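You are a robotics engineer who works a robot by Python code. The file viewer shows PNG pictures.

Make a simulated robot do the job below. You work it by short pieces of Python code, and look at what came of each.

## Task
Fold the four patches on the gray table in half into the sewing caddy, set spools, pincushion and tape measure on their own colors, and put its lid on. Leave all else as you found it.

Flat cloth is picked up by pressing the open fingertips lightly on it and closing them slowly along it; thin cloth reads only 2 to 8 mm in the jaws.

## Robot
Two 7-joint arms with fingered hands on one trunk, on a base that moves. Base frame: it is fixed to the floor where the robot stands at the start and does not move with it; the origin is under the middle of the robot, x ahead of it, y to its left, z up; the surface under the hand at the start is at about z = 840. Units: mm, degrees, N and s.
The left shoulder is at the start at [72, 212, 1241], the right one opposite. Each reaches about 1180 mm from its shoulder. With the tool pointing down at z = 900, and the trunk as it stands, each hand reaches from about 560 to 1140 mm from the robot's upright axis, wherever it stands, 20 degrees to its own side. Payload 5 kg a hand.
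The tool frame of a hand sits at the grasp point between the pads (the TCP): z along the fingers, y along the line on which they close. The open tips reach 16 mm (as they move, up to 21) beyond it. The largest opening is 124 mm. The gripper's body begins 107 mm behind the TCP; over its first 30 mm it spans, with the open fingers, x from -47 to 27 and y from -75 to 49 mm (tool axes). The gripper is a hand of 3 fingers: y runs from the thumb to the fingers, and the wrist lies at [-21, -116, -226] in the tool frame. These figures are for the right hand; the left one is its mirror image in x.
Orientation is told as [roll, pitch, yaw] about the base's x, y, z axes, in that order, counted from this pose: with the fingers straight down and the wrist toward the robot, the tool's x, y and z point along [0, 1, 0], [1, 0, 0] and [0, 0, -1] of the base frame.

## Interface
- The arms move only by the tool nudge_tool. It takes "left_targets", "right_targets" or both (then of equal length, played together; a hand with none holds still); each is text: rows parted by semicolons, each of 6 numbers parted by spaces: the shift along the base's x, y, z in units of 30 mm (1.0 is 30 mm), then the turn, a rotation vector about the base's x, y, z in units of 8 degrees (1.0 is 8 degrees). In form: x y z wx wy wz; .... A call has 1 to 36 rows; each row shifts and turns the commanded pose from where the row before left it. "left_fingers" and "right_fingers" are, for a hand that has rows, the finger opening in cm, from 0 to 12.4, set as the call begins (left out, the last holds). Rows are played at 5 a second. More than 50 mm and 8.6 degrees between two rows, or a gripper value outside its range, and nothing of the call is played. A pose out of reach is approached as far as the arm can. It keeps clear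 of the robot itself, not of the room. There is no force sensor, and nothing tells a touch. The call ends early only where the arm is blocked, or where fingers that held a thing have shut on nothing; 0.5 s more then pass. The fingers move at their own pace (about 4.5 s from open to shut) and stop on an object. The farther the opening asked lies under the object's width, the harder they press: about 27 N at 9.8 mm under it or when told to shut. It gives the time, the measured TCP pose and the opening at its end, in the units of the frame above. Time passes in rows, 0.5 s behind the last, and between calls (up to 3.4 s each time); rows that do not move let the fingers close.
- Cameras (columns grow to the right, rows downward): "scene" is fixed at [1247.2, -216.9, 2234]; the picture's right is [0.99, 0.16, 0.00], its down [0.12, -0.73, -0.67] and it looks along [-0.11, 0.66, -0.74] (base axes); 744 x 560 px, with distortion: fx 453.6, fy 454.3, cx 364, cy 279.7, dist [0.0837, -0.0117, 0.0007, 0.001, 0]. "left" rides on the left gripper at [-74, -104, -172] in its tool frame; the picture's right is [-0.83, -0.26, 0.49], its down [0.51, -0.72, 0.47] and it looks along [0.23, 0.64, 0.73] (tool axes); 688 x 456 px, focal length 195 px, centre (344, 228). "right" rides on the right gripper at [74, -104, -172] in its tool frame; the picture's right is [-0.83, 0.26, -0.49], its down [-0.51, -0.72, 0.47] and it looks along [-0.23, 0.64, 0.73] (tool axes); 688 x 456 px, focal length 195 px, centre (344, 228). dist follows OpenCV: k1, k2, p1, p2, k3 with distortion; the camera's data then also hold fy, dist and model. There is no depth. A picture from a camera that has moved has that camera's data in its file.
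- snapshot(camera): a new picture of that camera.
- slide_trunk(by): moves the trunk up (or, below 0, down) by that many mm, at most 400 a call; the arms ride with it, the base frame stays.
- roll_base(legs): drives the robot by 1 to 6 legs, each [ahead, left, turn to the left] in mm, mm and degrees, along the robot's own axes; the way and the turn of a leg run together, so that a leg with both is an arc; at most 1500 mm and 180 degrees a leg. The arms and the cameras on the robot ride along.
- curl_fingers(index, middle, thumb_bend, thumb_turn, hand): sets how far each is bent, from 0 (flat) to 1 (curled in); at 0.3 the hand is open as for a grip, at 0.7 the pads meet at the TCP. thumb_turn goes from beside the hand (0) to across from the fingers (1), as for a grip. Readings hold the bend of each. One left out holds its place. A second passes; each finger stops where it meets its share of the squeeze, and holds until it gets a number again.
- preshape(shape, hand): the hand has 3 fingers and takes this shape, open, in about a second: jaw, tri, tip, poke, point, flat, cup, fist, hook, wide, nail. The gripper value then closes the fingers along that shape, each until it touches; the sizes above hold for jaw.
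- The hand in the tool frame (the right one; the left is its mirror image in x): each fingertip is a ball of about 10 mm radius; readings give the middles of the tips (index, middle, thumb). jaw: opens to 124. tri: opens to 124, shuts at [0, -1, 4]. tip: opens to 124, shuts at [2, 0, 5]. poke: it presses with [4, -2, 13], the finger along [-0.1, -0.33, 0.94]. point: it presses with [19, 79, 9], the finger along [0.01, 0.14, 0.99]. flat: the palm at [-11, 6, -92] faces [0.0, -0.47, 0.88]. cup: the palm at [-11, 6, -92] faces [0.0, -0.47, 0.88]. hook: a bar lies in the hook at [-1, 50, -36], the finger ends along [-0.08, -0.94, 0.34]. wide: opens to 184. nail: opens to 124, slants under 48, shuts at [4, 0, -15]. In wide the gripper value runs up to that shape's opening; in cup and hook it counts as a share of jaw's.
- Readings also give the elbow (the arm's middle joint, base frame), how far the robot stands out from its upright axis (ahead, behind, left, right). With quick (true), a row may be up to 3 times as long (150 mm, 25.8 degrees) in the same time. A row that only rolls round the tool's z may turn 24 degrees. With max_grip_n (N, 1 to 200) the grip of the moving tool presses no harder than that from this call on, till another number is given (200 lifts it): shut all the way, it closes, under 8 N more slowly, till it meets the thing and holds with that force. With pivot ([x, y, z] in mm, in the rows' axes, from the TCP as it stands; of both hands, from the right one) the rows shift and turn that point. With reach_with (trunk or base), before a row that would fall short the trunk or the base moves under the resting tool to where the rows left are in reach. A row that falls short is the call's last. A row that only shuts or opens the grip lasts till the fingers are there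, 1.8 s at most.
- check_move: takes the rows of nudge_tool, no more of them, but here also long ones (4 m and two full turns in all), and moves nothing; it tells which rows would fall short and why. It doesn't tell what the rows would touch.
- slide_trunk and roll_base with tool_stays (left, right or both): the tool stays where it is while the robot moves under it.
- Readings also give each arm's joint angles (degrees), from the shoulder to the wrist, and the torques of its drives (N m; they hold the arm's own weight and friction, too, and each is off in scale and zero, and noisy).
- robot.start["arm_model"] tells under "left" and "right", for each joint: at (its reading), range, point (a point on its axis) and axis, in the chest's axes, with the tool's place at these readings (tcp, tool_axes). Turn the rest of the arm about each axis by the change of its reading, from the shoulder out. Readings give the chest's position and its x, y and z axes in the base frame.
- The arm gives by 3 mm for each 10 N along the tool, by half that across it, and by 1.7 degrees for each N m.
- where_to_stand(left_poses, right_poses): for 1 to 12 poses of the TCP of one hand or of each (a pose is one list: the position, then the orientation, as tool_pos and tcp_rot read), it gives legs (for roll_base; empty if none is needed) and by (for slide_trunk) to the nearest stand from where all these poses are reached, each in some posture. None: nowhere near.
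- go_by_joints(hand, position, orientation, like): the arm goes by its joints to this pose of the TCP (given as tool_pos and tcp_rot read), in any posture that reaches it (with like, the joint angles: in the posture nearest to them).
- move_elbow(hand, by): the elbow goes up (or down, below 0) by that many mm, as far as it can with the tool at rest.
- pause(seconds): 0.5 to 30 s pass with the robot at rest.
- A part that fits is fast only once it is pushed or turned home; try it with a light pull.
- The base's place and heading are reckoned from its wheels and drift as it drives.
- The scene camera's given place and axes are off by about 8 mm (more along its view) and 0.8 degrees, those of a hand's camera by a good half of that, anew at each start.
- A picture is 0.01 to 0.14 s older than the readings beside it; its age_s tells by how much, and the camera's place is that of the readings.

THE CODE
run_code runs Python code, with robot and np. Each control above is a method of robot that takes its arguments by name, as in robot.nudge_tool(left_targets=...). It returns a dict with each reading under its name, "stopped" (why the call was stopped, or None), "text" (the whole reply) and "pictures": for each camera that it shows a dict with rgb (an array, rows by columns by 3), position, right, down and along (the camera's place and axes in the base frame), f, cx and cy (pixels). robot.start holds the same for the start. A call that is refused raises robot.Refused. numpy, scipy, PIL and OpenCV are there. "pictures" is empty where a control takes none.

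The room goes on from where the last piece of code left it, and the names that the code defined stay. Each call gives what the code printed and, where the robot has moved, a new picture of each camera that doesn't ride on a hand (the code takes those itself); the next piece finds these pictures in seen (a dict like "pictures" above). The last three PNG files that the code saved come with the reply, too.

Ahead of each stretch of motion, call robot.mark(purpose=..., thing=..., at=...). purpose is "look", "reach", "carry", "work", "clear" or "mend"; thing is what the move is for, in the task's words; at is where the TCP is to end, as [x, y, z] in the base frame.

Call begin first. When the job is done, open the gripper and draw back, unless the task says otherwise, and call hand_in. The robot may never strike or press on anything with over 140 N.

Request:
begin()

```text
The code runs in /workdir/runs/start0.
clock: 0.0
left_tool_pos: [687.5, 473.8, 1004.4]
left_tcp_rot: [0.1, 0.0, -0.4]
left_width: 123.5
left_shape: jaw
left_bend: [0.3, 0.3, 0.3, 0.97]
left_fingertips: [[-7.9, 70.8, 4.6], [15.9, 71.0, 5.1], [-0.4, -72.4, 1.9]]
left_joint angles: [51.4, 39.5, 10.3, 111.9, 41.5, -100.5, 6.1]
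left_joint torques: [27.84, 21.58, 5.36, 11.15, 0.16, 0.79, 0.21]
left_elbow: [253.9, 521.0, 921.8]
right_tool_pos: [595.9, -67.8, 959.1]
right_tcp_rot: [0.4, -0.2, -0.2]
right_width: 123.5
right_shape: jaw
right_bend: [0.3, 0.3, 0.3, 0.97]
right_fingertips: [[9.0, 70.6, 3.8], [-16.3, 71.5, 5.6], [-0.1, -73.0, 2.0]]
right_joint angles: [44.2, -14.7, -11.1, 133.7, -19.1, -114.7, -2.2]
right_joint torques: [24.41, -11.93, -4.08, 8.51, 0.05, 1.21, 0.07]
right_elbow: [240.9, -82.9, 811.1]
trunk travel left (down, up): [-435.0, 129.0]
robot x, y, heading: [0.2, 0.4, -0.2]
stands out: [780.0, 260.0, 600.0, 290.0]
chest position: [53.8, 0.1, 1249.8]
chest axes: [[0.8905, 0.0, -0.455], [0.0, 1.0, 0.0], [0.455, 0.0, 0.8905]]
at 0 s; pictures: scene
```

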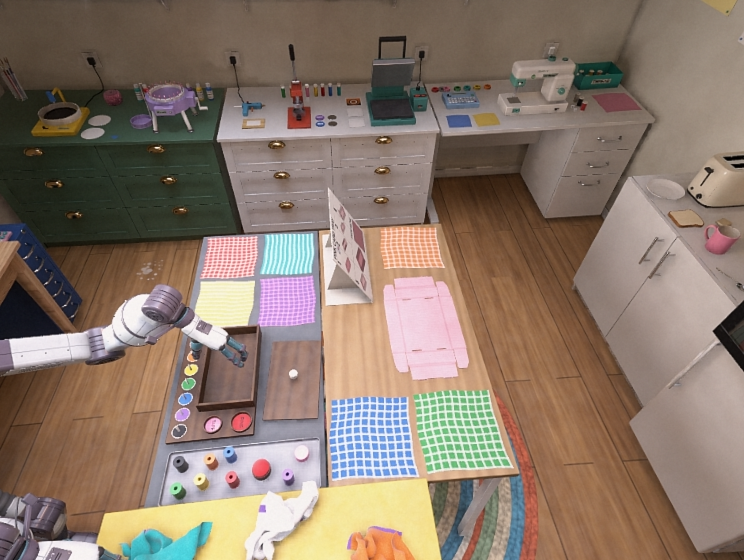

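```python
from PIL import Image
import cv2, json
print(robot.start.keys())
print(robot.start['arm_model'])
def snap(c):
    r=robot.snapshot(camera=c)
    return r['pictures'][c]
P={}
for c in ['scene','left','right']:
    P[c]=snap(c)
    print(c,{k:v for k,v in P[c].items() if k!='rgb'})
def save(p,name,crop=None,s=2):
    im=p['rgb'] if isinstance(p,dict) else p
    im=np.asarray(im).astype(np.uint8)
    if crop: im=im[crop[1]:crop[3],crop[0]:crop[2]]
    im=cv2.resize(im,None,fx=s,fy=s,interpolation=cv2.INTER_CUBIC)
    Image.fromarray(im).save(name)
save(P['scene'],'s.png',(130,220,360,520),4)
save(P['left'],'l.png')
save(P['right'],'r.png')
```

```text
dict_keys(['stopped', 'text', 'clock', 'left_tool_pos', 'left_tcp_rot', 'left_width', 'left_shape', 'left_bend', 'left_fingertips', 'left_joint angles', 'left_joint torques', 'left_elbow', 'right_tool_pos', 'right_tcp_rot', 'right_width', 'right_shape', 'right_bend', 'right_fingertips', 'right_joint angles', 'right_joint torques', 'right_elbow', 'trunk travel left (down, up)', 'robot x, y, heading', 'stands out', 'chest position', 'chest axes', 'pictures', 'arm_model'])
{'left': {'at': [51.37, 39.48, 10.25, 111.92, 41.48, -100.51, 6.08], 'range': [[-66.0, 170.0], [-23.0, 147.0], [-147.0, 147.0], [2.0, 144.0], [-164.0, 164.0], [-115.0, 115.0], [-172.0, 172.0]], 'point': [[20.0, 127.9, 0.0], [20.0, 211.7, 0.0], [106.5, 303.0, -69.1], [327.3, 520.9, -200.3], [391.6, 528.3, -69.7], [470.5, 495.3, 218.2], [520.0, 495.2, 194.1]], 'axis': [[0.0, -1.0, 0.0], [0.6242, 0.0, 0.7812], [-0.603, -0.6359, 0.4818], [0.5999, -0.7595, -0.2516], [-0.2628, 0.1099, -0.9586], [-0.0511, -0.9937, -0.1], [-0.8994, 0.0022, 0.4372]], 'slides': [False, False, False, False, False, False, False], 'tcp': [676.2, 473.7, 70.0], 'tool_axes': [[0.0048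, 1.0, 0.0047], [0.8904, -0.0064, 0.4551], [0.4552, 0.002, -0.8904]]}, 'right': {'at': [44.18, -14.75, -11.1, 133.69, -19.13, -114.7, -2.16], 'range': [[-66.0, 170.0], [-23.0, 147.0], [-147.0, 147.0], [2.0, 144.0], [-164.0, 164.0], [-115.0, 115.0], [-172.0, 172.0]], 'point': [[20.0, -128.0, 0.0], [20.0, -211.7, 0.0], [116.7, -175.2, -99.5], [366.5, -83.3, -305.9], [403.2, -77.9, -165.0], [408.8, -90.2, 135.0], [458.3, -90.1, 111.1]], 'axis': [[0.0, -1.0, 0.0], [-0.7171, 0.0, -0.697], [0.674, 0.2546, -0.6935], [0.3122, -0.949, -0.045], [0.0186, -0.0413, 0.999], [-0.0164, -0.999, -0.0409], [0.9005, 0.0031, -0.4349]], 'slides': [False, False, False, False, False, False, False], 'tcp': [614.9, -67.9, -12.4], 'tool_axes': [[0.0, 1.0, 0.0069], [0.8893, -0.0031, 0.4574], [0.4574, 0.0062, -0.8893]]}}
scene {'position': array([1247.2, -216.9, 2234. ]), 'right': array([0.9869, 0.1613, 0.    ]), 'down': array([ 0.1195, -0.7311, -0.6717]), 'along': array([-0.1083,  0.6629, -0.7408]), 'f': 453.6, 'cx': 364.0, 'cy': 279.7, 'fy': 454.3, 'dist': array([ 0.0837, -0.0117,  0.0007,  0.001 ,  0.    ]), 'model': 'radial', 'age_s': 0.083}
left {'position': array([ 583.2,  399.6, 1175.5]), 'right': array([-0.2641, -0.8287, -0.4934]), 'down': array([-0.7192,  0.5101, -0.4717]), 'along': array([ 0.6425,  0.2304, -0.7308]), 'f': 195.1, 'cx': 344.0, 'cy': 228.0, 'age_s': 0.028}
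right {'position': array([ 491.5,    5. , 1132. ]), 'right': array([ 0.2596, -0.8329,  0.4887]), 'down': array([-0.72  , -0.5042, -0.4768]), 'along': array([ 0.6437, -0.2281, -0.7306]), 'f': 195.1, 'cx': 344.0, 'cy': 228.0, 'age_s': 0.044}
at 0 s; pictures: s.png, l.png, r.png
```

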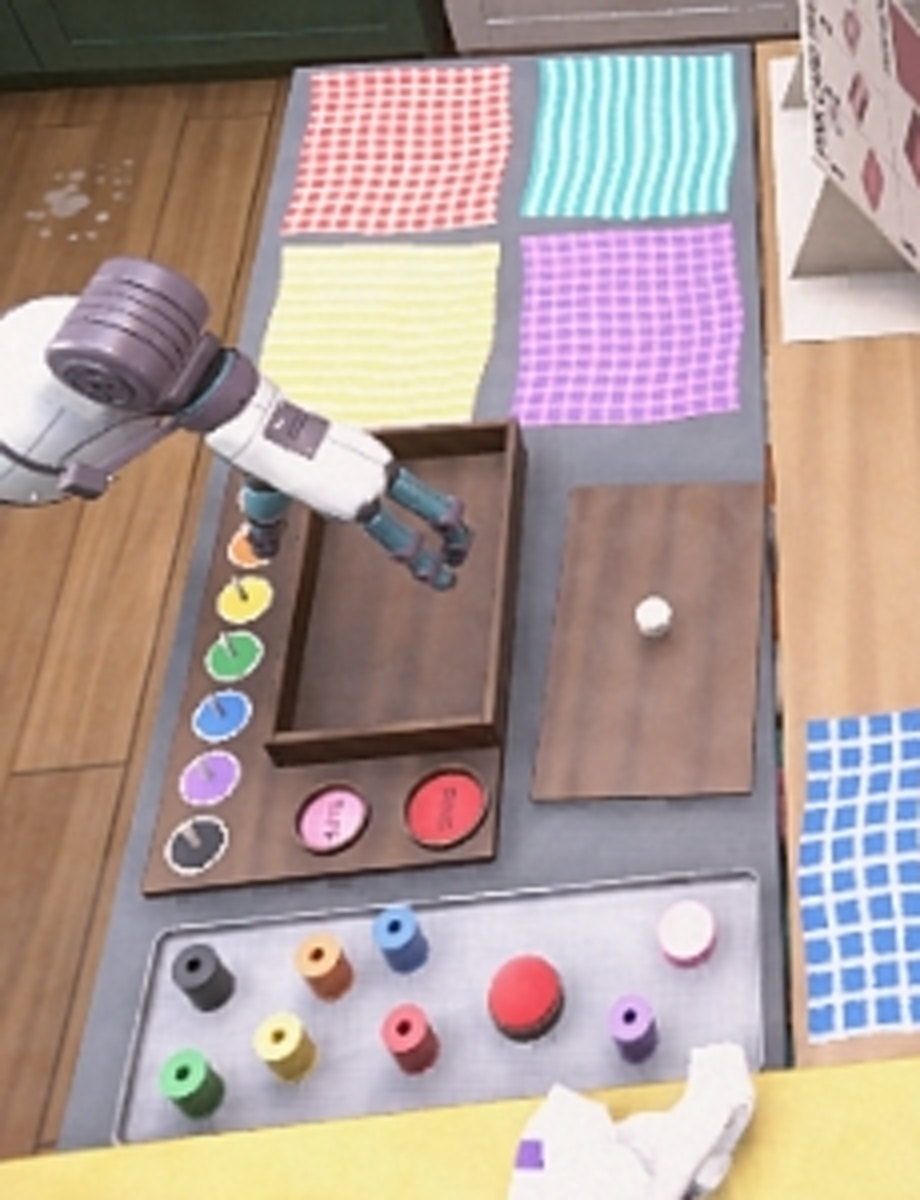

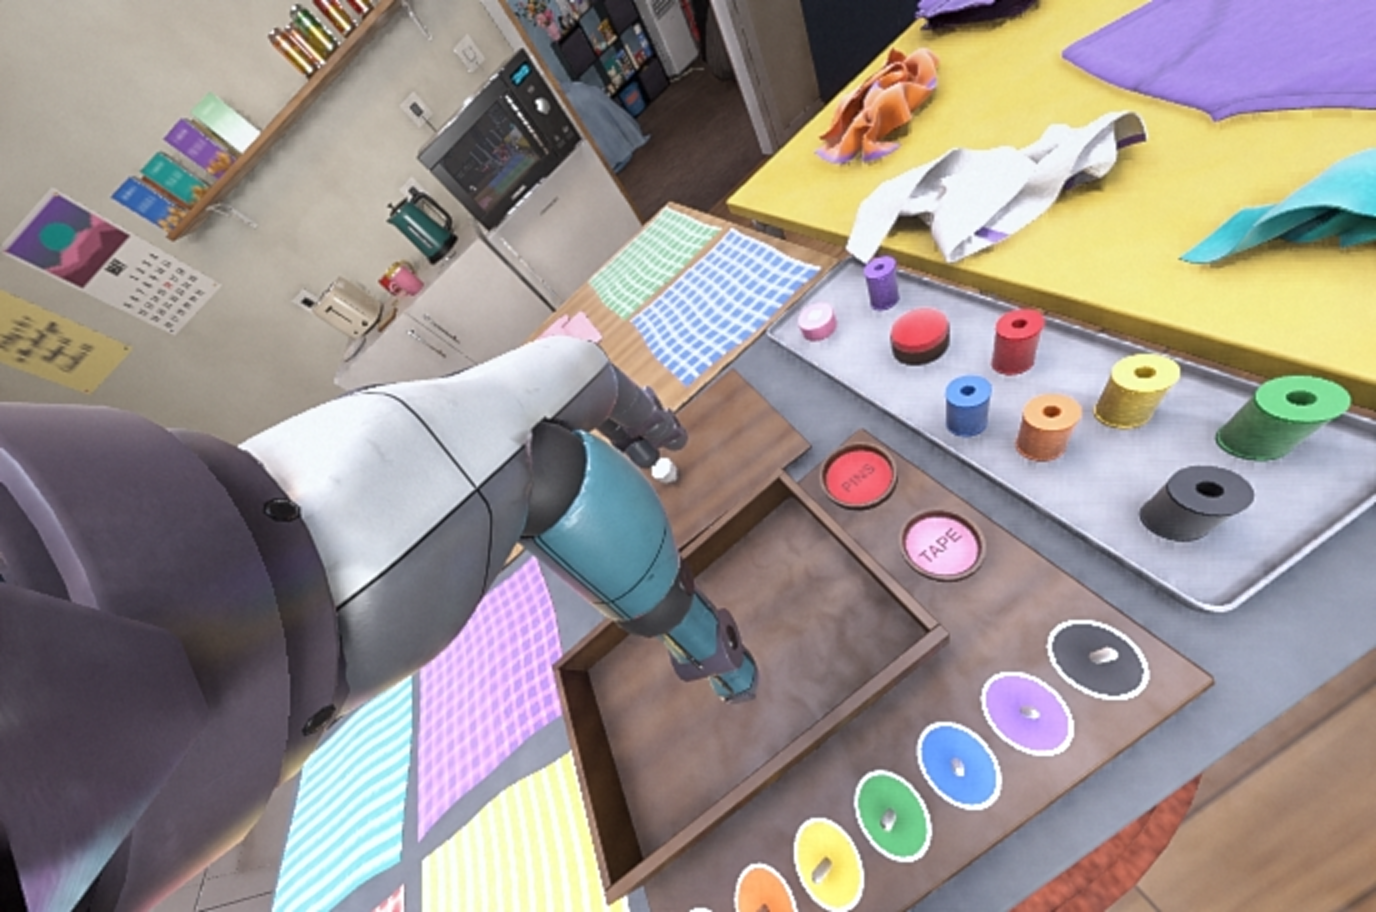

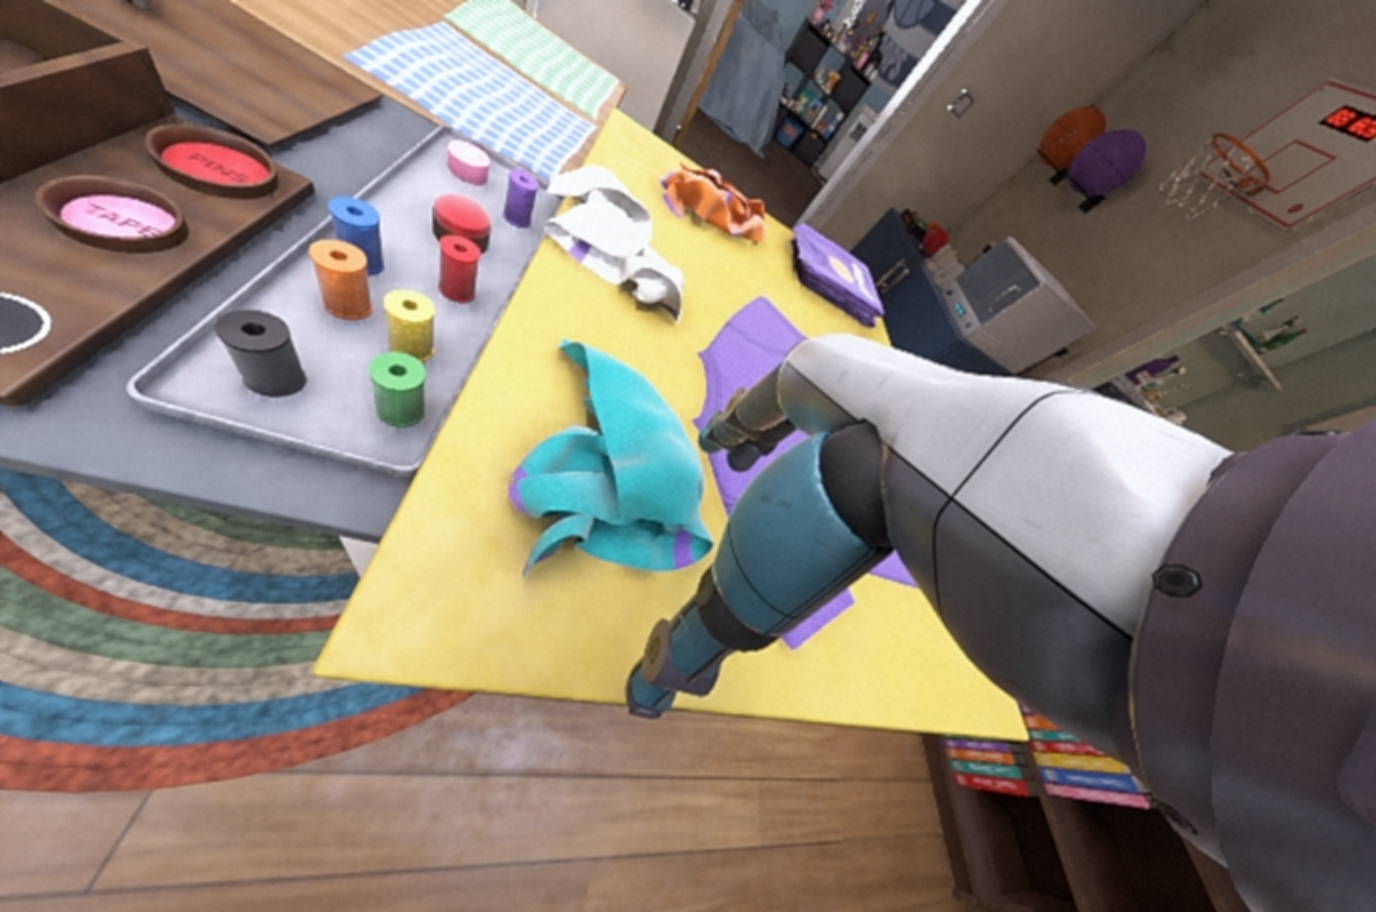

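```python
from scipy.spatial.transform import Rotation as Rot
from scipy.optimize import least_squares
def K(p): return np.array([[p['f'],0,p['cx']],[0,p.get('fy',p['f']),p['cy']],[0,0,1.]])
def RC(p):
    M=np.array([p['right'],p['down'],p['along']],float)
    u,s,vt=np.linalg.svd(M); return u@vt
def ray(p,uv):
    d=np.array(p.get('dist',np.zeros(5)),float)
    q=cv2.undistortPoints(np.array([[uv]],float),K(p),d)[0,0]
    v=RC(p).T@np.array([q[0],q[1],1]); return np.array(p['position'],float),v/np.linalg.norm(v)
def onz(p,uv,z):
    o,v=ray(p,uv); return o+v*(z-o[2])/v[2]
def proj(p,X):
    X=np.atleast_2d(np.array(X,float)); c=(X-p['position'])@RC(p).T
    d=np.array(p.get('dist',np.zeros(5)),float)
    return cv2.projectPoints(c,np.zeros(3),np.zeros(3),K(p),d)[0][:,0]
def tri(obs):
    A=np.zeros((3,3));b=np.zeros(3)
    for p,uv in obs:
        o,v=ray(p,uv);M=np.eye(3)-np.outer(v,v);A+=M;b+=M@o
    X=np.linalg.solve(A,b)
    return X,[np.round(proj(p,X)[0]-uv,1) for p,uv in obs]
np.set_printoptions(precision=1,suppress=True,linewidth=150)
def grid(p,name,crop,s=6,step=10):
    im=np.asarray(p['rgb']).astype(np.uint8)[crop[1]:crop[3],crop[0]:crop[2]]
    im=cv2.resize(im,None,fx=s,fy=s,interpolation=cv2.INTER_CUBIC).copy()
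    for x in range((crop[0]//step+1)*step,crop[2],step):
        X=int((x-crop[0]+.5)*s); cv2.line(im,(X,0),(X,8),(255,0,0),1); cv2.putText(im,str(x),(X-12,20),0,0.4,(255,255,0),1)
    for y in range((crop[1]//step+1)*step,crop[3],step):
        Y=int((y-crop[1]+.5)*s); cv2.line(im,(0,Y),(8,Y),(255,0,0),1); cv2.putText(im,str(y),(10,Y+4),0,0.4,(255,255,0),1)
    Image.fromarray(im).save(name)
def S(x,y): return np.array([130+(x+.5)/4-.5,220+(y+.5)/4-.5])
def H(x,y): return np.array([(x+.5)/2-.5,(y+.5)/2-.5])
pts={'blacktop':(S(193,964),H(1209,489),H(253,328)),
'greentop':(S(183,1073),H(1301,398),H(397,370)),
'yellowtop':(S(278,1036),H(1142,372),H(410,305)),
'orangetop':(S(317,955),H(1051,411),H(338,255)),
'bluetop':(S(395,927),H(968,390),H(353,211)),
'redtop':(S(404,1027),H(1019,323),H(459,248)),
'purpletop':(S(629,1016),H(881,265),H(523,177)),
'basecornerNear':(S(143,892),H(1213,681),None),
'basecornerFar':(S(494,857),H(862,429),H(313,184)),
'pins':(S(446,808),H(858,477),H(213,162)),
'tape':(S(332,819),H(941,544),H(118,217)),
'boxNR':(S(266,745),H(947,634),None),
'boxFR':(S(503,722),H(783,472),H(147,48)),
'lidFR':(S(751,793),H(734,370),H(383,96)),
'lidNR':(S(531,799),H(810,446),H(266,143)),
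'knob':(S(653,614),H(664,467),None),
'blackdisc':(S(197,843),H(1098,659),None),
}
for k,v in pts.items():
    ob=[(P[c],u) for c,u in zip(['scene','left','right'],v) if u is not None]
    print(k,*tri(ob))
    if len(ob)==3: print('    LR',*tri(ob[1:]))
```

```text
blacktop [629.7 213.8 865.8] [array([ 2.6, -0.1]), array([9., 0.]), array([-4.1, -0.2])]
    LR [634.5 215.7 860.3] [array([-0.3, -0.4]), array([-0.4,  0.2])]
greentop [654.1 143.8 862.9] [array([ 2.4, -0.4]), array([ 9. , -1.7]), array([-2.5,  0.8])]
    LR [658.7 145.1 858. ] [array([-0.6, -1. ]), array([-0.8,  0.5])]
yellowtop [709.2 175.5 864.1] [array([ 2. , -0.2]), array([ 5.7, -1.9]), array([-2.9,  0.2])]
    LR [714.4 176.5 859. ] [array([-0.5, -1.3]), array([-1. ,  0.7])]
orangetop [713.7 231.9 866.3] [array([ 1.6, -0.1]), array([ 3.8, -1.4]), array([-3.3, -0.2])]
    LR [718.1 233.  861.9] [array([-0.5, -1.2]), array([-1.1,  0.7])]
bluetop [761.  258.2 866.8] [array([0.8, 0.2]), array([ 1.5, -1.3]), array([-2.8, -0.3])]
    LR [764.5 258.6 863.4] [array([-0.4, -1.2]), array([-1. ,  0.8])]
redtop [793.4 192.4 865.3] [array([1. , 0.1]), array([ 2., -2.]), array([-2.4,  0.2])]
    LR [797.6 192.5 861.8] [array([-0.4, -1.6]), array([-1.1,  1. ])]
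purpletop [948.5 220.2 868. ] [array([-0.3,  0.9]), array([-1.1, -1.9]), array([-1.7,  0.9])]
    LR [948.2 218.9 867.6] [array([-0.4, -2.1]), array([-1.3,  1.5])]
basecornerNear [550.7 272.7 829.5] [array([ 2.6, -0.7]), array([11.5,  5. ])]
basecornerFar [803.1 332.6 828.2] [array([0.3, 1. ]), array([-0. , -0.9]), array([-3.3, -1. ])]
    LR [806.1 332.2 824.5] [array([-0.3, -1.1]), array([-1. ,  0.7])]
pins [754.8 362.8 837.9] [array([0.4, 0.5]), array([ 0.2, -0.7]), array([-2.9, -0.8])]
    LR [756.8 363.  835.3] [array([-0.3, -0.9]), array([-1. ,  0.5])]
tape [671.6 341.5 837.6] [array([1.2, 0.5]), array([2.5, 0.7]), array([-4.4, -2.2])]
    LR [675.2 342.8 832.4] [array([0. , 0.1]), array([ 0.1, -0. ])]
boxNR [613.2 377.1 882.9] [array([ 1. , -0.7]), array([3.5, 1.1])]
boxFR [783.5 420.9 871. ] [array([-1. ,  1.5]), array([-3.6, -2. ]), array([-3. ,  1.1])]
    LR [779.5 415.8 873.7] [array([-0.7, -2.5]), array([-3.2,  1.5])]
lidFR [989.2 412.6 824.3] [array([-0.4,  2.1]), array([-2. , -1.6]), array([-2.9,  0.2])]
    LR [988.  408.9 823.8] [array([-0.6, -2. ]), array([-1.7,  1.7])]
lidNR [816.2 382.8 827.8] [array([0.2, 1. ]), array([-0.3, -0.7]), array([-3.1, -1.1])]
    LR [818.7 382.4 824.7] [array([-0.3, -0.9]), array([-0.9,  0.6])]
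knob [874.1 540.6 856. ] [array([-0.6,  2.2]), array([-3.3,  0.5])]
blackdisc [576.8 311.5 839.1] [array([ 2. , -0.8]), array([7.3, 3. ])]
at 0 s; pictures: none, as the robot has not moved
```

```python
def ortho(p,name,z,xr,yr,s=1.5,step=50,ret=False):
    # image up = +x, image left = +y
    xs=np.arange(xr[1],xr[0],-1/s); ys=np.arange(yr[1],yr[0],-1/s)
    Y,X=np.meshgrid(ys,xs)
    W=np.stack([X.ravel(),Y.ravel(),np.full(X.size,z)],1)
    c=(W-p['position'])@RC(p).T
    x=c[:,0]/c[:,2];y=c[:,1]/c[:,2]
    d=np.array(p.get('dist',np.zeros(5)),float)
    r2=x*x+y*y;k=1+d[0]*r2+d[1]*r2*r2
    xd=x*k+2*d[2]*x*y+d[3]*(r2+2*x*x);yd=y*k+d[2]*(r2+2*y*y)+2*d[3]*x*y
    u=xd*p['f']+p['cx'];v=yd*p.get('fy',p['f'])+p['cy']
    u[c[:,2]<=0]=-100
    im=cv2.remap(np.asarray(p['rgb']).astype(np.uint8),u.reshape(X.shape).astype(np.float32),v.reshape(X.shape).astype(np.float32),cv2.INTER_CUBIC)
    raw=im.copy()
    for x in range(int(np.ceil(xr[0]/step)*step),int(xr[1]),step):
        r=int(round((xr[1]-x)*s)); cv2.putText(im,str(x),(2,r+4),0,0.4,(255,255,0),1)
        for y in range(int(np.ceil(yr[0]/step)*step),int(yr[1]),step):
            cc=int(round((yr[1]-y)*s)); cv2.drawMarker(im,(cc,r),(0,0,0),cv2.MARKER_CROSS,5,1)
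    for y in range(int(np.ceil(yr[0]/step)*step),int(yr[1]),step):
        cc=int(round((yr[1]-y)*s)); cv2.putText(im,str(y),(cc-12,12),0,0.4,(255,255,0),1)
    if name: Image.fromarray(im).save(name)
    if ret: return raw if ret=='raw' else im
ortho(P['scene'],'s.png',818,(400,1200),(50,1300),1.2)
ortho(P['left'],'l.png',818,(400,1200),(50,1300),1.2)
```

```text
at 0 s; pictures: s.png, l.png
```

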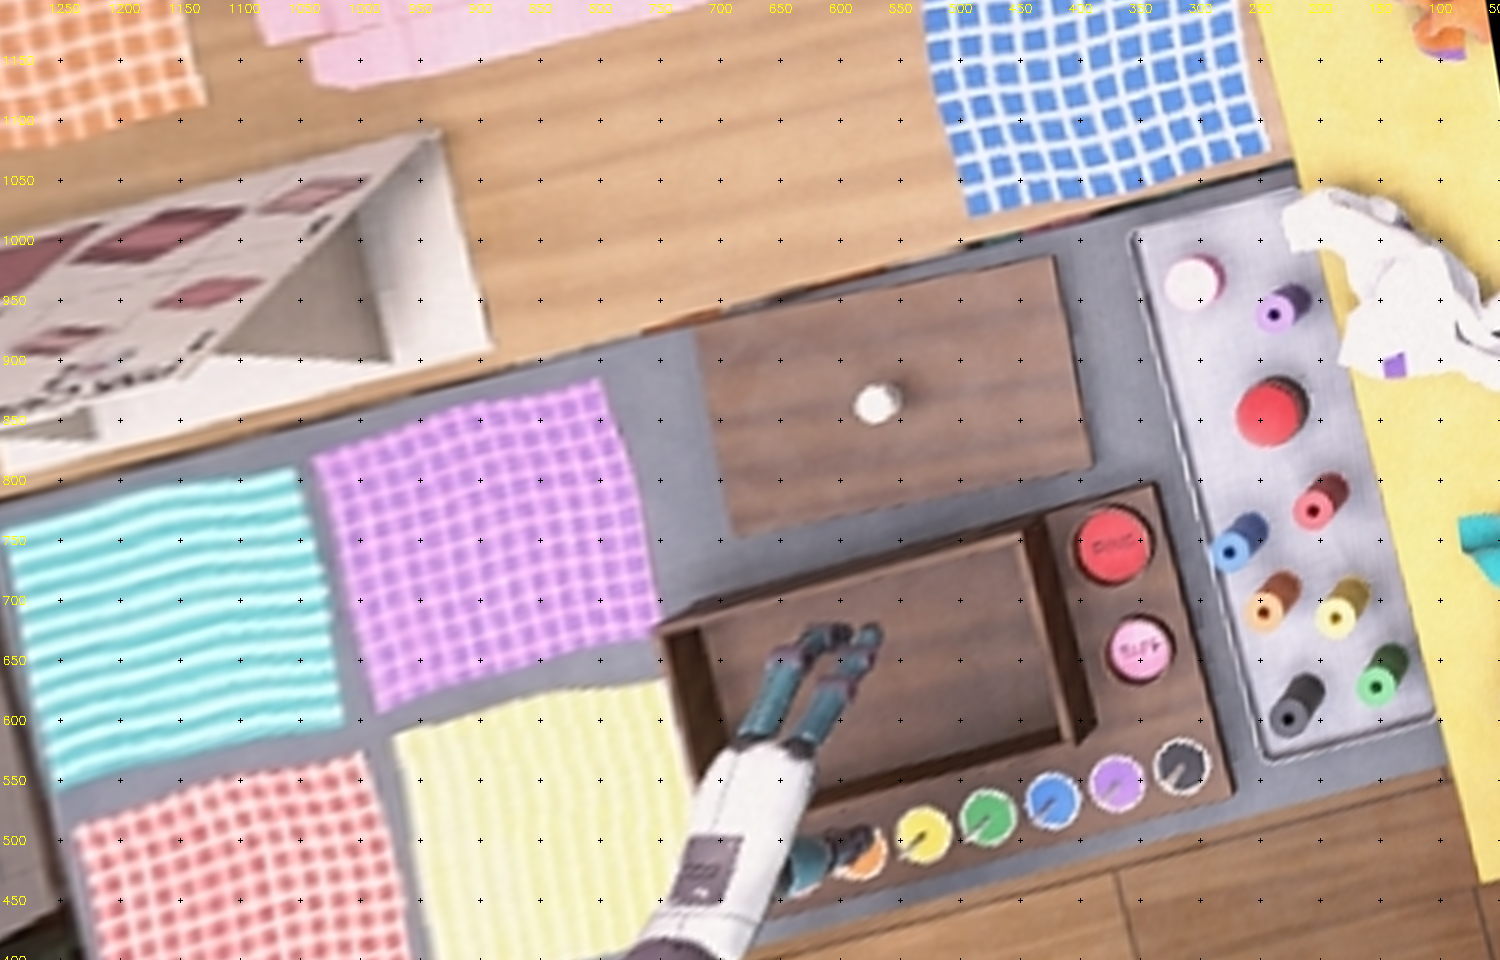

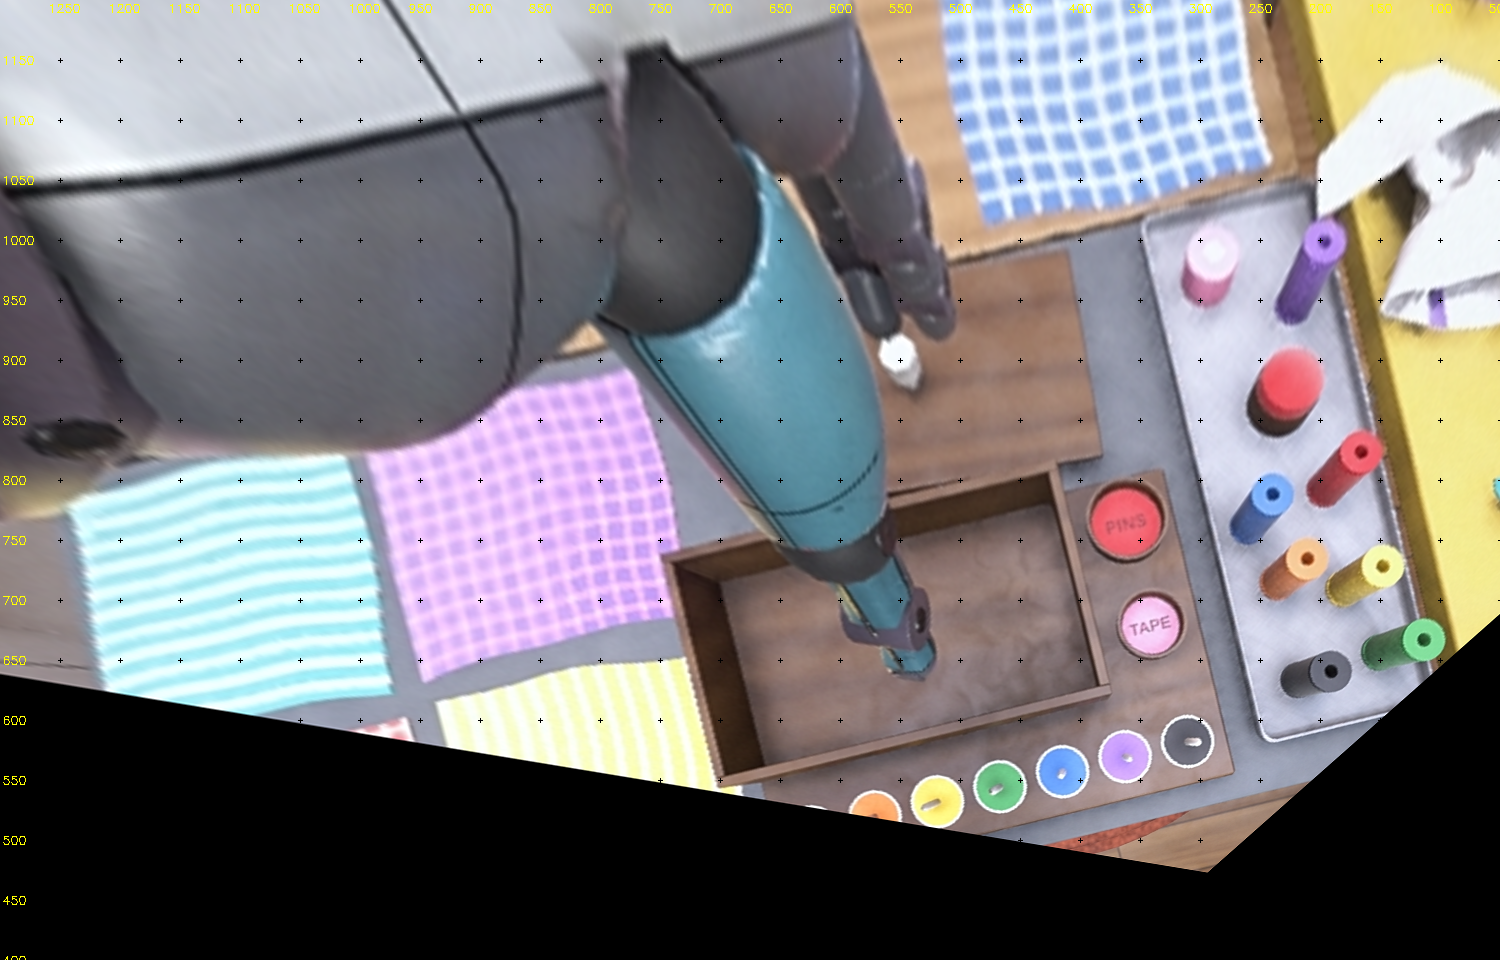

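```python
ortho(P['scene'],'s.png',0,(-1500,1500),(-300,2800),0.35,step=200)
save(P['scene'],'l.png',(0,200,260,560),3)
th=np.radians(13.5)
def uv2xy(u,v,th=th): return np.array([u*np.cos(th)-v*np.sin(th),u*np.sin(th)+v*np.cos(th)])
def xy2uv(p,th=th): return np.array([p[0]*np.cos(th)+p[1]*np.sin(th),-p[0]*np.sin(th)+p[1]*np.cos(th)])
for n,uv in dict(redNL=(207,237),redFL=(257,236),redFR=(254,276),redNR=(200,278),tealNL=(265,234),tealFL=(314,233),tealFR=(312,273),tealNR=(260,274),yelNL=(200,281),yelFL=(254,280.5),yelFR=(248,325),purNL=(260,279),purFL=(313,276),purFR=(314.5,322),purNR=(258,325.5),tabNL=(203,237),tabFL=(317.5,231),tabNR=(144.5,507)).items():
    X=onz(P['scene'],uv,820); print(n,X,xy2uv(X))
for uv in [(19,243),(78,330),(0,275)]:
    print(onz(P['scene'],uv,820),onz(P['scene'],uv,0))
```

```text
redNL [ 292.5 1191.9  820. ] [ 562.6 1090.7]
redFL [ 512.4 1235.9  820. ] [ 786.8 1082.2]
redFR [578.7 994.4 820. ] [794.8 831.8]
redNR [361.9 947.4 820. ] [573.  836.8]
tealNL [ 544.2 1255.1  820. ] [ 822.1 1093.4]
tealFL [ 764.8 1298.9  820. ] [1046.8 1084.4]
tealFR [ 815.5 1050.7  820. ] [1038.3  831.3]
tealNR [ 599.9 1009.5  820. ] [819.  841.6]
yelNL [368.6 931.5 820. ] [575.8 819.7]
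yelFL [586.9 969.8 820. ] [797.1 806. ]
yelFR [638.6 745.4 820. ] [795.  575.7]
purNL [608.9 982.  820. ] [821.3 812.7]
purFL [ 823.8 1034.4  820. ] [1042.5  813.5]
purFR [886.7 799.5 820. ] [1048.9  570.4]
purNR [677.  749.1 820. ] [833.2 570.3]
tabNL [ 274.9 1188.9  820. ] [ 544.8 1091.9]
tabFL [ 777.6 1315.   820. ] [1063.1 1097.1]
tabNR [567.1  94.1 820. ] [573.4 -40.9]
[-477.5 1019.5  820. ] [-1477.7  1736.5     0. ]
[ 29.1 627.9 820. ] [-677.3 1117.8    0. ]
[-426.7  835.8  820. ] [-1397.4  1446.2     0. ]
at 0 s; pictures: s.png, l.png
```

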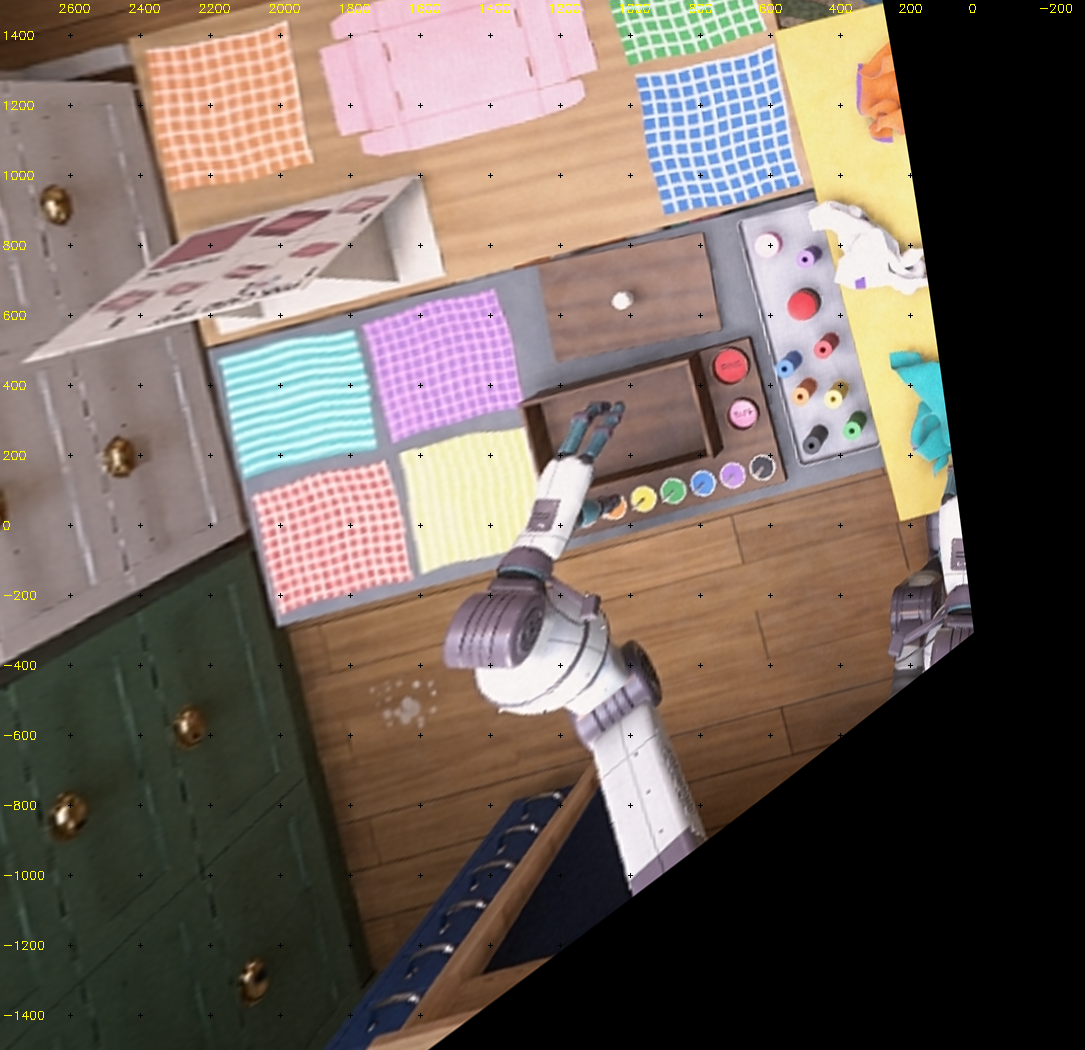

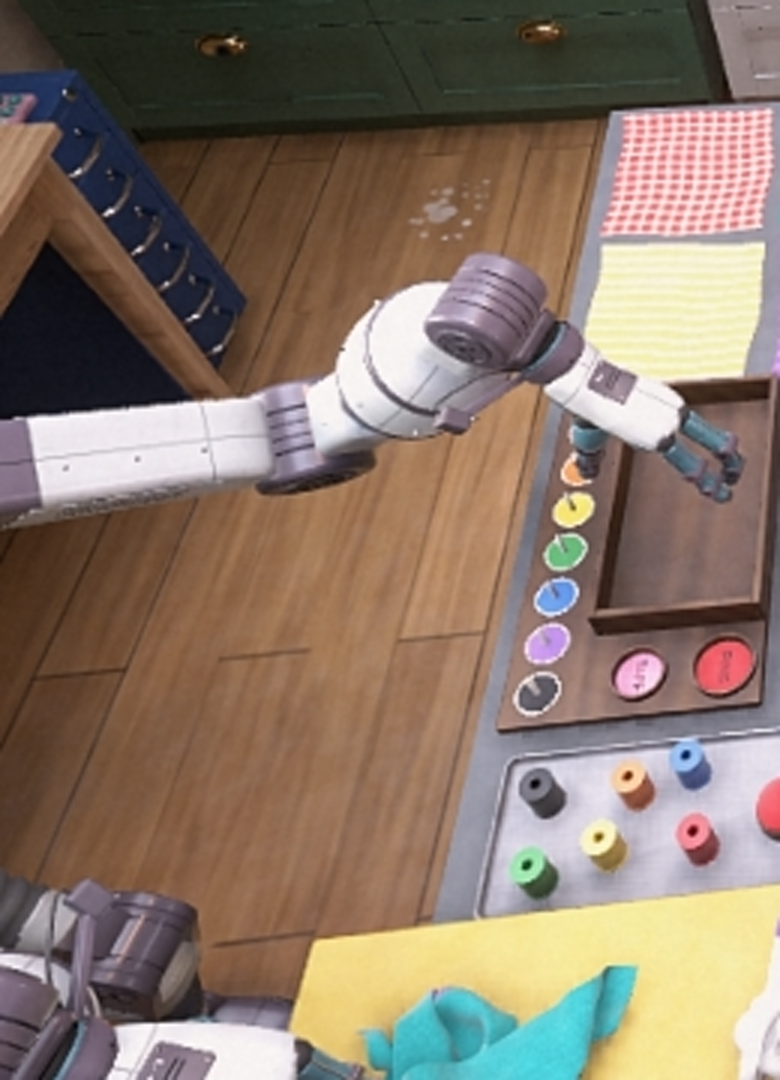

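```python
R0=np.array([[0,1,0],[1,0,0],[0,0,-1.]]).T
def rpy2R(r): return Rot.from_euler('xyz',r,degrees=True).as_matrix()@R0
def R2rpy(R): return Rot.from_matrix(R@R0.T).as_euler('xyz',degrees=True)
ST=dict(robot.start)
def cur(h): return np.array(ST[h+'_tool_pos'],float),rpy2R(ST[h+'_tcp_rot'])
def rowstr(rows): return '; '.join(' '.join('%.4f'%x for x in r) for r in rows)
def delta(p0,Ra,p1,Rb): return np.r_[(p1-p0)/30,np.degrees(Rot.from_matrix(Rb@Ra.T).as_rotvec())/8]
def chk(L=None,R=None):
    kw={}
    for h,W in (('left',L),('right',R)):
        if W is None: continue
        p,Ra=cur(h);rows=[]
        for q,r in W:
            q=np.array(q,float);Rb=rpy2R(r) if np.ndim(r)==1 else r;rows.append(delta(p,Ra,q,Rb));p,Ra=q,Rb
        kw[h+'_targets']=rowstr(rows)
    return robot.check_move(**kw)
r=chk(L=[([700,100,830],[0,0,0])],R=[([700,-100,830],[0,0,0])]);print(r)
for x in (650,700,800,950):
  for yc in (0,150,300,400):
    r=chk(L=[([x,yc+100,830],[0,0,0])],R=[([x,yc-100,830],[0,0,0])]);print(x,yc,r['text'][:400])
```

```text
{'stopped': None, 'text': 'every row is in reach\nleft fingertips at the last pose, as now bent (base frame): [[771.0, 91.0, 826.0], [771.0, 116.0, 825.0], [628.0, 100.0, 828.0]]\nright fingertips at the last pose, as now bent (base frame): [[771.0, -91.0, 826.0], [772.0, -116.0, 825.0], [628.0, -100.0, 828.0]]', 'every row is in reach': '', 'left fingertips at the last pose, as now bent (base frame)': [[771.0, 91.0, 826.0], [771.0, 116.0, 825.0], [628.0, 100.0, 828.0]], 'right fingertips at the last pose, as now bent (base frame)': [[771.0, -91.0, 826.0], [772.0, -116.0, 825.0], [628.0, -100.0, 828.0]], 'pictures': {}}
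650 0 every row is in reach
left fingertips at the last pose, as now bent (base frame): [[721.0, 91.0, 826.0], [721.0, 116.0, 825.0], [578.0, 100.0, 828.0]]
right fingertips at the last pose, as now bent (base frame): [[721.0, -91.0, 826.0], [722.0, -116.0, 825.0], [578.0, -100.0, 828.0]]
650 150 every row is in reach
left fingertips at the last pose, as now bent (base frame): [[721.0, 241.0, 826.0], [721.0, 266.0, 825.0], [578.0, 250.0, 828.0]]
right fingertips at the last pose, as now bent (base frame): [[721.0, 59.0, 826.0], [722.0, 34.0, 825.0], [578.0, 50.0, 828.0]]
650 300 every row is in reach
left fingertips at the last pose, as now bent (base frame): [[721.0, 391.0, 826.0], [721.0, 416.0, 825.0], [578.0, 400.0, 828.0]]
right fingertips at the last pose, as now bent (base frame): [[721.0, 209.0, 826.0], [722.0, 184.0, 825.0], [578.0, 200.0, 828.0]]
650 400 every row is in reach
left fingertips at the last pose, as now bent (base frame): [[721.0, 491.0, 826.0], [721.0, 516.0, 825.0], [578.0, 500.0, 828.0]]
right fingertips at the last pose, as now bent (base frame): [[721.0, 309.0, 826.0], [722.0, 284.0, 825.0], [578.0, 300.0, 828.0]]
700 0 every row is in reach
left fingertips at the last pose, as now bent (base frame): [[771.0, 91.0, 826.0], [771.0, 116.0, 825.0], [628.0, 100.0, 828.0]]
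right fingertips at the last pose, as now bent (base frame): [[771.0, -91.0, 826.0], [772.0, -116.0, 825.0], [628.0, -100.0, 828.0]]
700 150 every row is in reach
left fingertips at the last pose, as now bent (base frame): [[771.0, 241.0, 826.0], [771.0, 266.0, 825.0], [628.0, 250.0, 828.0]]
right fingertips at the last pose, as now bent (base frame): [[771.0, 59.0, 826.0], [772.0, 34.0, 825.0], [628.0, 50.0, 828.0]]
700 300 every row is in reach
left fingertips at the last pose, as now bent (base frame): [[771.0, 391.0, 826.0], [771.0, 416.0, 825.0], [628.0, 400.0, 828.0]]
right fingertips at the last pose, as now bent (base frame): [[771.0, 209.0, 826.0], [772.0, 184.0, 825.0], [628.0, 200.0, 828.0]]
700 400 every row is in reach
left fingertips at the last pose, as now bent (base frame): [[771.0, 491.0, 826.0], [771.0, 516.0, 825.0], [628.0, 500.0, 828.0]]
right fingertips at the last pose, as now bent (base frame): [[771.0, 309.0, 826.0], [772.0, 284.0, 825.0], [628.0, 300.0, 828.0]]
800 0 every row is in reach
left fingertips at the last pose, as now bent (base frame): [[871.0, 91.0, 826.0], [871.0, 116.0, 825.0], [728.0, 100.0, 828.0]]
right fingertips at the last pose, as now bent (base frame): [[871.0, -91.0, 826.0], [872.0, -116.0, 825.0], [728.0, -100.0, 828.0]]
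800 150 every row is in reach
left fingertips at the last pose, as now bent (base frame): [[871.0, 241.0, 826.0], [871.0, 266.0, 825.0], [728.0, 250.0, 828.0]]
right fingertips at the last pose, as now bent (base frame): [[871.0, 59.0, 826.0], [872.0, 34.0, 825.0], [728.0, 50.0, 828.0]]
800 300 every row is in reach
left fingertips at the last pose, as now bent (base frame): [[871.0, 391.0, 826.0], [871.0, 416.0, 825.0], [728.0, 400.0, 828.0]]
right fingertips at the last pose, as now bent (base frame): [[871.0, 209.0, 826.0], [872.0, 184.0, 825.0], [728.0, 200.0, 828.0]]
800 400 every row is in reach
left fingertips at the last pose, as now bent (base frame): [[871.0, 491.0, 826.0], [871.0, 516.0, 825.0], [728.0, 500.0, 828.0]]
right fingertips at the last pose, as now bent (base frame): [[871.0, 309.0, 826.0], [872.0, 284.0, 825.0], [728.0, 300.0, 828.0]]
950 0 every row is in reach
left fingertips at the last pose, as now bent (base frame): [[1021.0, 91.0, 826.0], [1021.0, 116.0, 825.0], [878.0, 100.0, 828.0]]
right fingertips at the last pose, as now bent (base frame): [[1021.0, -91.0, 826.0], [1022.0, -116.0, 825.0], [878.0, -100.0, 828.0]]
950 150 every row is in reach
left fingertips at the last pose, as now bent (base frame): [[1021.0, 241.0, 826.0], [1021.0, 266.0, 825.0], [878.0, 250.0, 828.0]]
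right fingertips at the last pose, as now bent (base frame): [[1021.0, 59.0, 826.0], [1022.0, 34.0, 825.0], [878.0, 50.0, 828.0]]
950 300 every row is in reach
left fingertips at the last pose, as now bent (base frame): [[1021.0, 391.0, 826.0], [1021.0, 416.0, 825.0], [878.0, 400.0, 828.0]]
right fingertips at the last pose, as now bent (base frame): [[1021.0, 209.0, 826.0], [1022.0, 184.0, 825.0], [878.0, 200.0, 828.0]]
950 400 right hand would fall short: row 1 (row 1: joint 2 at its end (1 is at the shoulder); short by 6.0 mm and 0.0 degrees; the last pose is in reach with the trunk moved by -50.0 mm; with reach_with the robot looks for a place from which the rows are in reach)
left fingertips at the last pose, as now bent (base frame): [[1021.0, 491.0, 826.0], [1021.0, 516.0, 825.0], [878.0, 500.0, 828.0]]
right finge
at 0 s; pictures: scene
```

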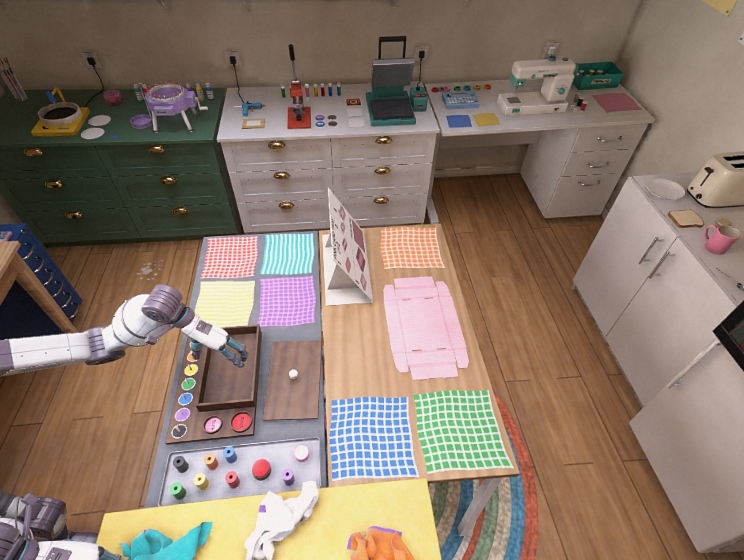

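```python
LOG=[]
def upd(r):
    for k,v in r.items():
        if k not in('pictures','text'): ST[k]=v
    return r
PICS={}
def shots(tag,cams=('scene','left','right')):
    for c in cams:
        r=robot.snapshot(camera=c); p=dict(r['pictures'][c]); p['cam']=c; p['stand']=STAND
        if c!='scene':
            p['tp'],p['tR']=cur(c); p['tips']=np.array(ST[c+'_fingertips'])
        PICS[tag+c[0]]=p
STAND=0
for c in P:
    p=dict(P[c]);p['cam']=c;p['stand']=0
    if c!='scene': p['tp'],p['tR']=cur(c); p['tips']=np.array(ST[c+'_fingertips'])
    PICS['0'+c[0]]=p
th=np.radians(13.8)
d=uv2xy(-10,660,th); dth=th+np.radians(0.2)
V=np.array([[np.sin(dth)/dth,-(1-np.cos(dth))/dth],[(1-np.cos(dth))/dth,np.sin(dth)/dth]])
al=np.linalg.solve(V,d); print(d,al)
robot.mark(purpose='reach',thing='yellow patch',at=[*uv2xy(586,592,th),959])
r=upd(robot.roll_base(legs=[[float(al[0]),float(al[1]),float(np.degrees(dth))]]));print(r['text'])
STAND=1
shots('1')
save(PICS['1l'],'l.png');save(PICS['1r'],'r.png')
```

```text
[-167.1  638.6] [-88.3 655.8]
clock: 6.2
left_tool_pos: [380.4, 1267.6, 1004.3]
left_tcp_rot: [0.1, 0.0, 13.7]
left_width: 123.5
left_shape: jaw
left_bend: [0.3, 0.3, 0.3, 0.97]
left_fingertips: [[-7.9, 70.8, 4.6], [15.9, 71.0, 5.1], [-0.4, -72.4, 1.9]]
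left_joint angles: [51.4, 39.5, 10.3, 111.9, 41.5, -100.5, 6.1]
left_joint torques: [28.25, 21.62, 5.49, 11.61, 0.19, 0.88, 0.16]
left_elbow: [-51.1, 1207.1, 922.0]
right_tool_pos: [423.0, 719.5, 959.2]
right_tcp_rot: [0.3, -0.2, 13.9]
right_width: 123.5
right_shape: jaw
right_bend: [0.3, 0.3, 0.3, 0.97]
right_fingertips: [[9.0, 70.6, 3.8], [-16.3, 71.5, 5.6], [-0.1, -73.0, 2.0]]
right_joint angles: [44.2, -14.7, -11.1, 133.7, -19.2, -114.7, -2.2]
right_joint torques: [23.68, -12.04, -4.64, 8.49, 0.05, 1.44, 0.07]
right_elbow: [82.9, 618.0, 810.8]
trunk travel left (down, up): [-435.0, 129.0]
robot x, y, heading: [-167.2, 641.7, 14.2]
stands out: [780.0, 260.0, 600.0, 290.0]
chest position: [-119.1, 654.0, 1249.8]
chest axes: [[0.864, 0.2162, -0.4547], [-0.2431, 0.97, -0.0007], [0.4409, 0.1111, 0.8906]]
at 6 s; pictures: scene, l.png, r.png
```

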